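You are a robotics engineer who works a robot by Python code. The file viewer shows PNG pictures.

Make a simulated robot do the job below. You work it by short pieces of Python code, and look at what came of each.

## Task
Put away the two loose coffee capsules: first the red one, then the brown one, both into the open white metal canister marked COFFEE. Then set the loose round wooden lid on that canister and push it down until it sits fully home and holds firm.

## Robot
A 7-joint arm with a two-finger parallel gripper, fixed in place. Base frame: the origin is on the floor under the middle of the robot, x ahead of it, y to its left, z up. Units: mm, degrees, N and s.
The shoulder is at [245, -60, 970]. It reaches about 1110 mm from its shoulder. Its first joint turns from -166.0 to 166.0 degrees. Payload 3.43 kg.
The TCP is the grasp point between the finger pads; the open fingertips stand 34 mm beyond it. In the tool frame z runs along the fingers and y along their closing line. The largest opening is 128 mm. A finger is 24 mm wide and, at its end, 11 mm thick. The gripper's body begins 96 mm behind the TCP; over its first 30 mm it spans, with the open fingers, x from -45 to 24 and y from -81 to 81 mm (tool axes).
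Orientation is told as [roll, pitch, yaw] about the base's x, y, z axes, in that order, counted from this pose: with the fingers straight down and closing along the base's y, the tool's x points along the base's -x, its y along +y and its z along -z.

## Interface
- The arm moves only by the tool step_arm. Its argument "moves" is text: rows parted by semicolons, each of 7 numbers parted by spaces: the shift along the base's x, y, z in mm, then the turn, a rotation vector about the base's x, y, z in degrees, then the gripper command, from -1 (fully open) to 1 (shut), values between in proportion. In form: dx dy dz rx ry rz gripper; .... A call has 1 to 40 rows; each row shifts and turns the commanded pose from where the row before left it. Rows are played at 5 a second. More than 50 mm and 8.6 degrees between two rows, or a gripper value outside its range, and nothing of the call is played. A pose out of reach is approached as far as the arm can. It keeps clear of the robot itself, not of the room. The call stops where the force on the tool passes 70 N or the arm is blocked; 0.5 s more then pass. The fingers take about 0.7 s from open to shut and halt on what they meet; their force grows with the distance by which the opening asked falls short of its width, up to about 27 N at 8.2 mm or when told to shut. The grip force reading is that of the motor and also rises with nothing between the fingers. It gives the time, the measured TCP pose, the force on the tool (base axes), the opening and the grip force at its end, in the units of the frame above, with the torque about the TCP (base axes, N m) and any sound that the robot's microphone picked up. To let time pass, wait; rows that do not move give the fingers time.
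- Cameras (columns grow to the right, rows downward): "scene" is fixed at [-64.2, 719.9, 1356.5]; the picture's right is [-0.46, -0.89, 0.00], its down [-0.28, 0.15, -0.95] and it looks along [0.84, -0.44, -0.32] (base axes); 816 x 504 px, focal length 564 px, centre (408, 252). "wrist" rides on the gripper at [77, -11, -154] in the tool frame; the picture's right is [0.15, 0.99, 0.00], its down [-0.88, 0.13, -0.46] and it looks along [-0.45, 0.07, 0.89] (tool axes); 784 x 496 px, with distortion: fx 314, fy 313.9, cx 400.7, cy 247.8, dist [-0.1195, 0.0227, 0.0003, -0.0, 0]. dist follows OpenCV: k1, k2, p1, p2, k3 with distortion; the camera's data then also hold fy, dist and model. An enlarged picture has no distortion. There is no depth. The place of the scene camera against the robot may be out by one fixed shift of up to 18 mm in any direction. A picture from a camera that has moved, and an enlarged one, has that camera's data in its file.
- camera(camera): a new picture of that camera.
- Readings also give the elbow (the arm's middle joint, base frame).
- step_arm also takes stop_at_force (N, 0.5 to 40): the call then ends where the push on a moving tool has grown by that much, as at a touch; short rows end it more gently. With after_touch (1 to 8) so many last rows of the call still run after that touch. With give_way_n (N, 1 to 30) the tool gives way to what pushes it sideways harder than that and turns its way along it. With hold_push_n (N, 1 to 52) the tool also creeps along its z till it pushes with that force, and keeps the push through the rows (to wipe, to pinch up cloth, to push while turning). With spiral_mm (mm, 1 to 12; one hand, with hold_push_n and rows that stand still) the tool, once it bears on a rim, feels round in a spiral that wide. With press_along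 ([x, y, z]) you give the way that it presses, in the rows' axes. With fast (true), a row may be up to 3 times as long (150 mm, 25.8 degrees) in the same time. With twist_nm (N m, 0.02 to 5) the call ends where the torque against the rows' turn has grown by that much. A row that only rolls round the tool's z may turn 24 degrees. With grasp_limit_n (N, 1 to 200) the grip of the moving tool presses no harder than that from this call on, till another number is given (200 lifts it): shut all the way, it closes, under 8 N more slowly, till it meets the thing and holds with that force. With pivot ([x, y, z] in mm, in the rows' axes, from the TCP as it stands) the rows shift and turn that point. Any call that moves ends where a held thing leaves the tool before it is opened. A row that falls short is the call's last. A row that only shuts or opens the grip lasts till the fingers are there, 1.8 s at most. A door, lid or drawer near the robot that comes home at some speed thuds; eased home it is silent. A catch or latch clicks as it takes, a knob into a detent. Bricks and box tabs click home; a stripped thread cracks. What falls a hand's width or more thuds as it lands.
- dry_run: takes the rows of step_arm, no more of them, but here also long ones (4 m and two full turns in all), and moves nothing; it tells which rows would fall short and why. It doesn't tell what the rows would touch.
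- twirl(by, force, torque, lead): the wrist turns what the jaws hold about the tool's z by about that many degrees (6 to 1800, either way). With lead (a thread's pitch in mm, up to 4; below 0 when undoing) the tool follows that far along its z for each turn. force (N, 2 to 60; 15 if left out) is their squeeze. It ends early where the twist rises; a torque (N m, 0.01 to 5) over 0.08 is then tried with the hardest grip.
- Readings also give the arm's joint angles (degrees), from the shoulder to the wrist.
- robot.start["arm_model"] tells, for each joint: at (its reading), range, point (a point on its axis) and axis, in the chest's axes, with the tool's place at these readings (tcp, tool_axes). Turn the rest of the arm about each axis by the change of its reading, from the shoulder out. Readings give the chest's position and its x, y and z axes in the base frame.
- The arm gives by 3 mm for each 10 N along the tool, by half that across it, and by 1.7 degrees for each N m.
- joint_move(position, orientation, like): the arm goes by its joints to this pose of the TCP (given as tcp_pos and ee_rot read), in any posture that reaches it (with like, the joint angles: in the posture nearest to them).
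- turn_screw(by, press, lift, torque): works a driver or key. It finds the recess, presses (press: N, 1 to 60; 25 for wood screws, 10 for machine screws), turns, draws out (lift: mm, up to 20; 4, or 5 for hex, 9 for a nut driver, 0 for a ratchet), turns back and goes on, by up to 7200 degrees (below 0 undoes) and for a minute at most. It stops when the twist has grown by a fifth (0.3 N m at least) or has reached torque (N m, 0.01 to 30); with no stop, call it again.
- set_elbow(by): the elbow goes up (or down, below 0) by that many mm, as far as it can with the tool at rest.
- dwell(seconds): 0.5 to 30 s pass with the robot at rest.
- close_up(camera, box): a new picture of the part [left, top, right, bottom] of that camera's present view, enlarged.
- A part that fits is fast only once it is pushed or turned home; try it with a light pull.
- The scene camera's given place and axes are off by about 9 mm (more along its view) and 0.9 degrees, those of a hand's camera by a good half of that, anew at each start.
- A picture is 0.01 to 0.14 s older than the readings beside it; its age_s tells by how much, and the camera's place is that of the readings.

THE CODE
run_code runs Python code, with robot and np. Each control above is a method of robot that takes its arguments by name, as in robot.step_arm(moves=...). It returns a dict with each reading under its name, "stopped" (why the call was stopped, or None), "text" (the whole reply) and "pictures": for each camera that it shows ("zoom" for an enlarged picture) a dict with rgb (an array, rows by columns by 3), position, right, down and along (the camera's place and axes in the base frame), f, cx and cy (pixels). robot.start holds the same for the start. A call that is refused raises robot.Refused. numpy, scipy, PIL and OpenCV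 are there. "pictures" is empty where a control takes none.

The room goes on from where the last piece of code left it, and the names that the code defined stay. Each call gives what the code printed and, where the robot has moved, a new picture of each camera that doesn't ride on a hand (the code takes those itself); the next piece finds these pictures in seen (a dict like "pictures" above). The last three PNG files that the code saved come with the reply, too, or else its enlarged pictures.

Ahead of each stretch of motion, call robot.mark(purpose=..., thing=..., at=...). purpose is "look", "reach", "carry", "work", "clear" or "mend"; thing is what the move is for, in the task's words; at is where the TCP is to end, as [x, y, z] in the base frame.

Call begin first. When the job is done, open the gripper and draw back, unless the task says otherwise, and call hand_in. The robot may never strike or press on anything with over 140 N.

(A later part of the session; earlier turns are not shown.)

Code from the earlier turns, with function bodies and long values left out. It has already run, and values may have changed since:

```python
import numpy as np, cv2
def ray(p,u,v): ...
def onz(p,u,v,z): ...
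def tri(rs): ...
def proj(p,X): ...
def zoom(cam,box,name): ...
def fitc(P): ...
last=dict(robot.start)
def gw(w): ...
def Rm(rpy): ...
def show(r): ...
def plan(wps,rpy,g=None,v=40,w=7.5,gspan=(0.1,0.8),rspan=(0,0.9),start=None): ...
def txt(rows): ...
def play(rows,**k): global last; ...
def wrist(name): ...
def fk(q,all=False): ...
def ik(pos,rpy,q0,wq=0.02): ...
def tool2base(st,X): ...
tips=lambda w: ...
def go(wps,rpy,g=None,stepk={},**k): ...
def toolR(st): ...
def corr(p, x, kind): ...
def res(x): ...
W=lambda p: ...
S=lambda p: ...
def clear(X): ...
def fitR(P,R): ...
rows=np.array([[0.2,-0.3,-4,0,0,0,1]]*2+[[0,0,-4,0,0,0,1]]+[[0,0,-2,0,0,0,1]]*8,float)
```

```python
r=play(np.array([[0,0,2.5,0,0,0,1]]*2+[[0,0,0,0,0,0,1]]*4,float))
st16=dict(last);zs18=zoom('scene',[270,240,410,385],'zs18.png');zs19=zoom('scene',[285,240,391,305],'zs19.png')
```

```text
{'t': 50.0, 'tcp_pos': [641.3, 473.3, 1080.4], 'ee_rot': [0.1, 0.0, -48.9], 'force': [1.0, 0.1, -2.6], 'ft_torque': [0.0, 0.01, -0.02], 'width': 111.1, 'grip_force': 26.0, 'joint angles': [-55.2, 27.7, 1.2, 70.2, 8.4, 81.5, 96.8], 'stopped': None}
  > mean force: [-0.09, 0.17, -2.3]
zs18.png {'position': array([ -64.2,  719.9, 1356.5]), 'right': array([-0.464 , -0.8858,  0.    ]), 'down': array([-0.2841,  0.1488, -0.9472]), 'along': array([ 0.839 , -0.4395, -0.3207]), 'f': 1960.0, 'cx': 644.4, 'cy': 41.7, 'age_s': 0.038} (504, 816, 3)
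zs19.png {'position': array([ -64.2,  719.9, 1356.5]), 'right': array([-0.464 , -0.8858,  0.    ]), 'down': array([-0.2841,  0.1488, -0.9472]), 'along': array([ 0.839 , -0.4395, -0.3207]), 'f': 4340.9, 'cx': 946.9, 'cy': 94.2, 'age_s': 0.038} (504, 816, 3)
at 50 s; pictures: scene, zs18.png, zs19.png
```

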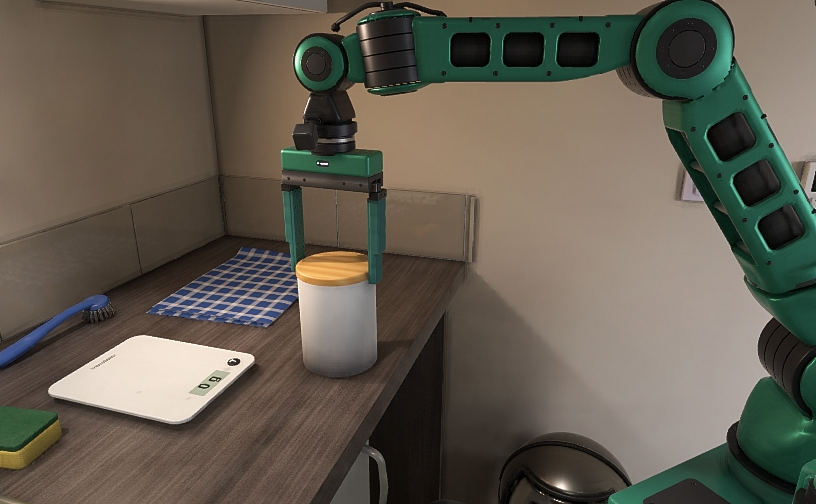

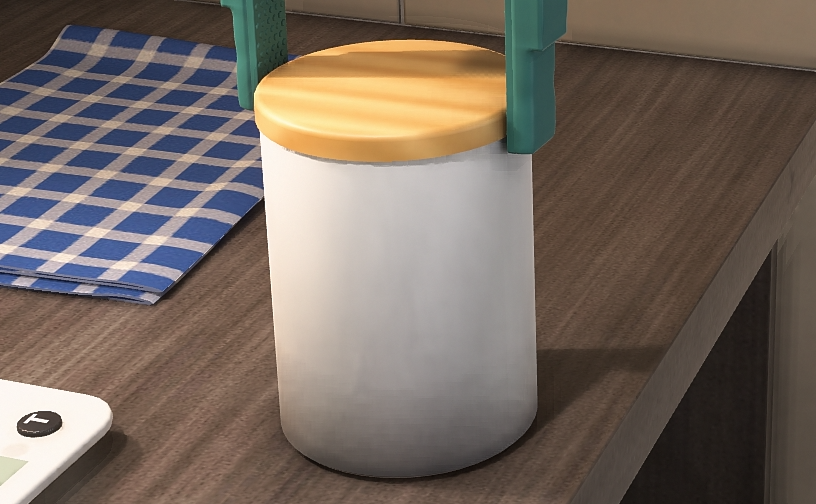

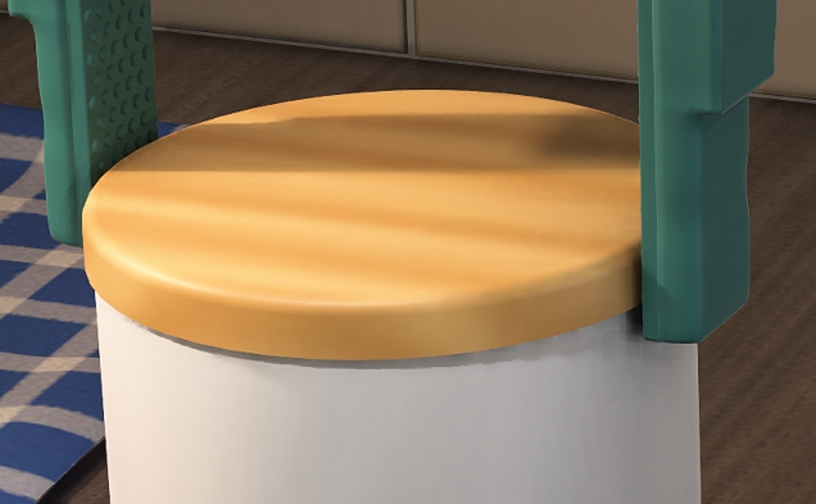

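```python
robot.mark(purpose='carry',thing='coffee canister with its lid',at=[641,474,1078])
r=play(np.array([[0,0,-2,0,0,0,1]]*2+[[0,0,0,0,0,0,1]],float))
robot.mark(purpose='clear',thing='round wooden lid',at=[585,455,1200])
r=play(np.array([[0,0,0,0,0,0,-1]]*2,float))
if r['width']>124:
    p=last['tcp_pos']
    r=go([(p[0],p[1],1130),(p[0]-5,p[1]-2,1175),(585,455,1200)],[0,0,-49],v=32)
    zs20=zoom('scene',[285,240,391,305],'zs20.png');zs21=zoom('scene',[270,240,410,385],'zs21.png');wf=wrist('wf.png')
```

```text
{'t': 50.9, 'tcp_pos': [640.9, 474.0, 1079.6], 'ee_rot': [0.4, 0.0, -49.1], 'force': [-0.4, -0.3, 3.4], 'ft_torque': [0.13, -0.07, -0.02], 'width': 111.1, 'grip_force': 26.5, 'joint angles': [-55.2, 27.6, 1.2, 70.6, 8.5, 81.0, 96.8], 'stopped': None}
{'t': 51.9, 'tcp_pos': [641.3, 474.5, 1077.9], 'ee_rot': [0.1, 0.1, -49.0], 'force': [-0.1, -0.2, 0.1], 'ft_torque': [-0.04, -0.01, 0.01], 'width': 128.1, 'grip_force': 0.1, 'joint angles': [-55.0, 27.8, 1.5, 70.6, 8.5, 81.0, 96.9], 'stopped': None}
  > mean force: [-0.19, -0.18, 1.14]
8 every row is in reach
{'t': 53.9, 'tcp_pos': [584.0, 455.3, 1199.3], 'ee_rot': [0.2, 0.1, -49.0], 'force': [-0.1, 0.6, 0.0], 'ft_torque': [0.0, 0.01, 0.01], 'width': 128.1, 'grip_force': 0.1, 'joint angles': [-62.0, 21.8, -3.9, 62.8, 9.7, 94.9, 97.7], 'stopped': None}
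zs20.png {'position': array([ -64.2,  719.9, 1356.5]), 'right': array([-0.464 , -0.8858,  0.    ]), 'down': array([-0.2841,  0.1488, -0.9472]), 'along': array([ 0.839 , -0.4395, -0.3207]), 'f': 4340.9, 'cx': 946.9, 'cy': 94.2, 'age_s': 0.021} (504, 816, 3)
zs21.png {'position': array([ -64.2,  719.9, 1356.5]), 'right': array([-0.464 , -0.8858,  0.    ]), 'down': array([-0.2841,  0.1488, -0.9472]), 'along': array([ 0.839 , -0.4395, -0.3207]), 'f': 1960.0, 'cx': 644.4, 'cy': 41.7, 'age_s': 0.021} (504, 816, 3)
at 54 s; pictures: scene, zs20.png, zs21.png, wf.png
```

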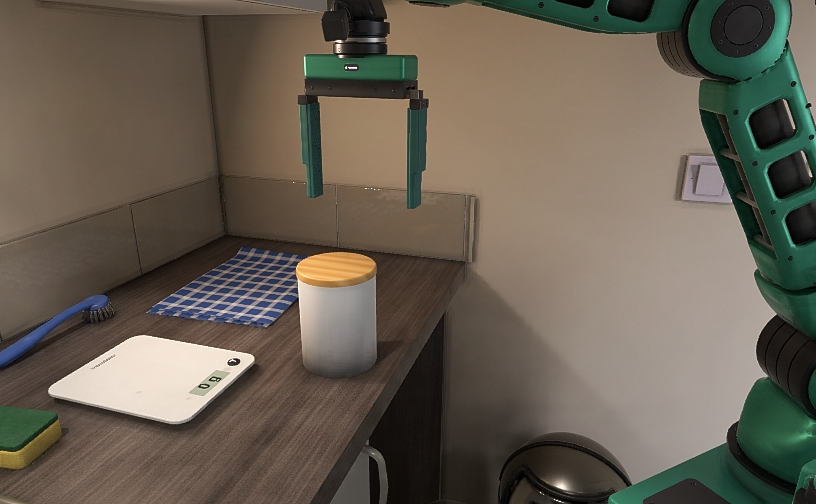

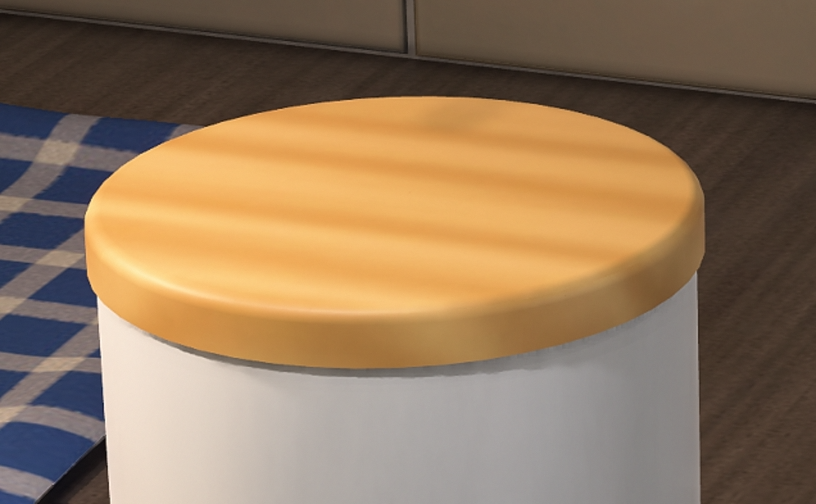

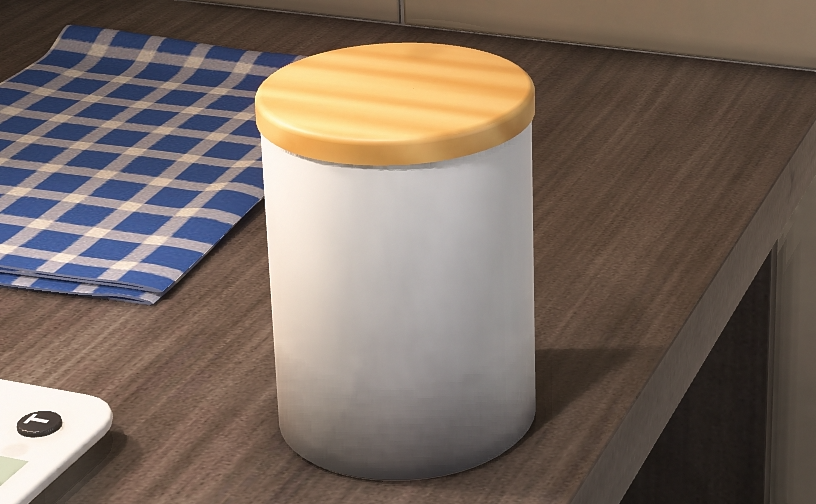

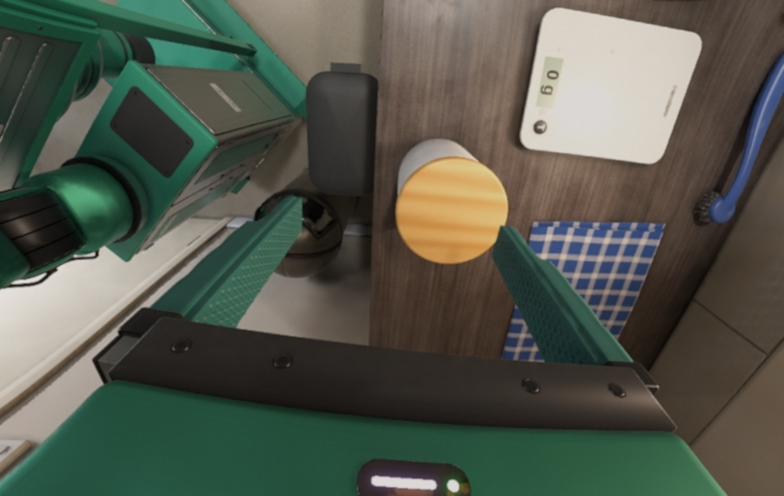

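Request:
hand_in()

```text
Handed in.
```

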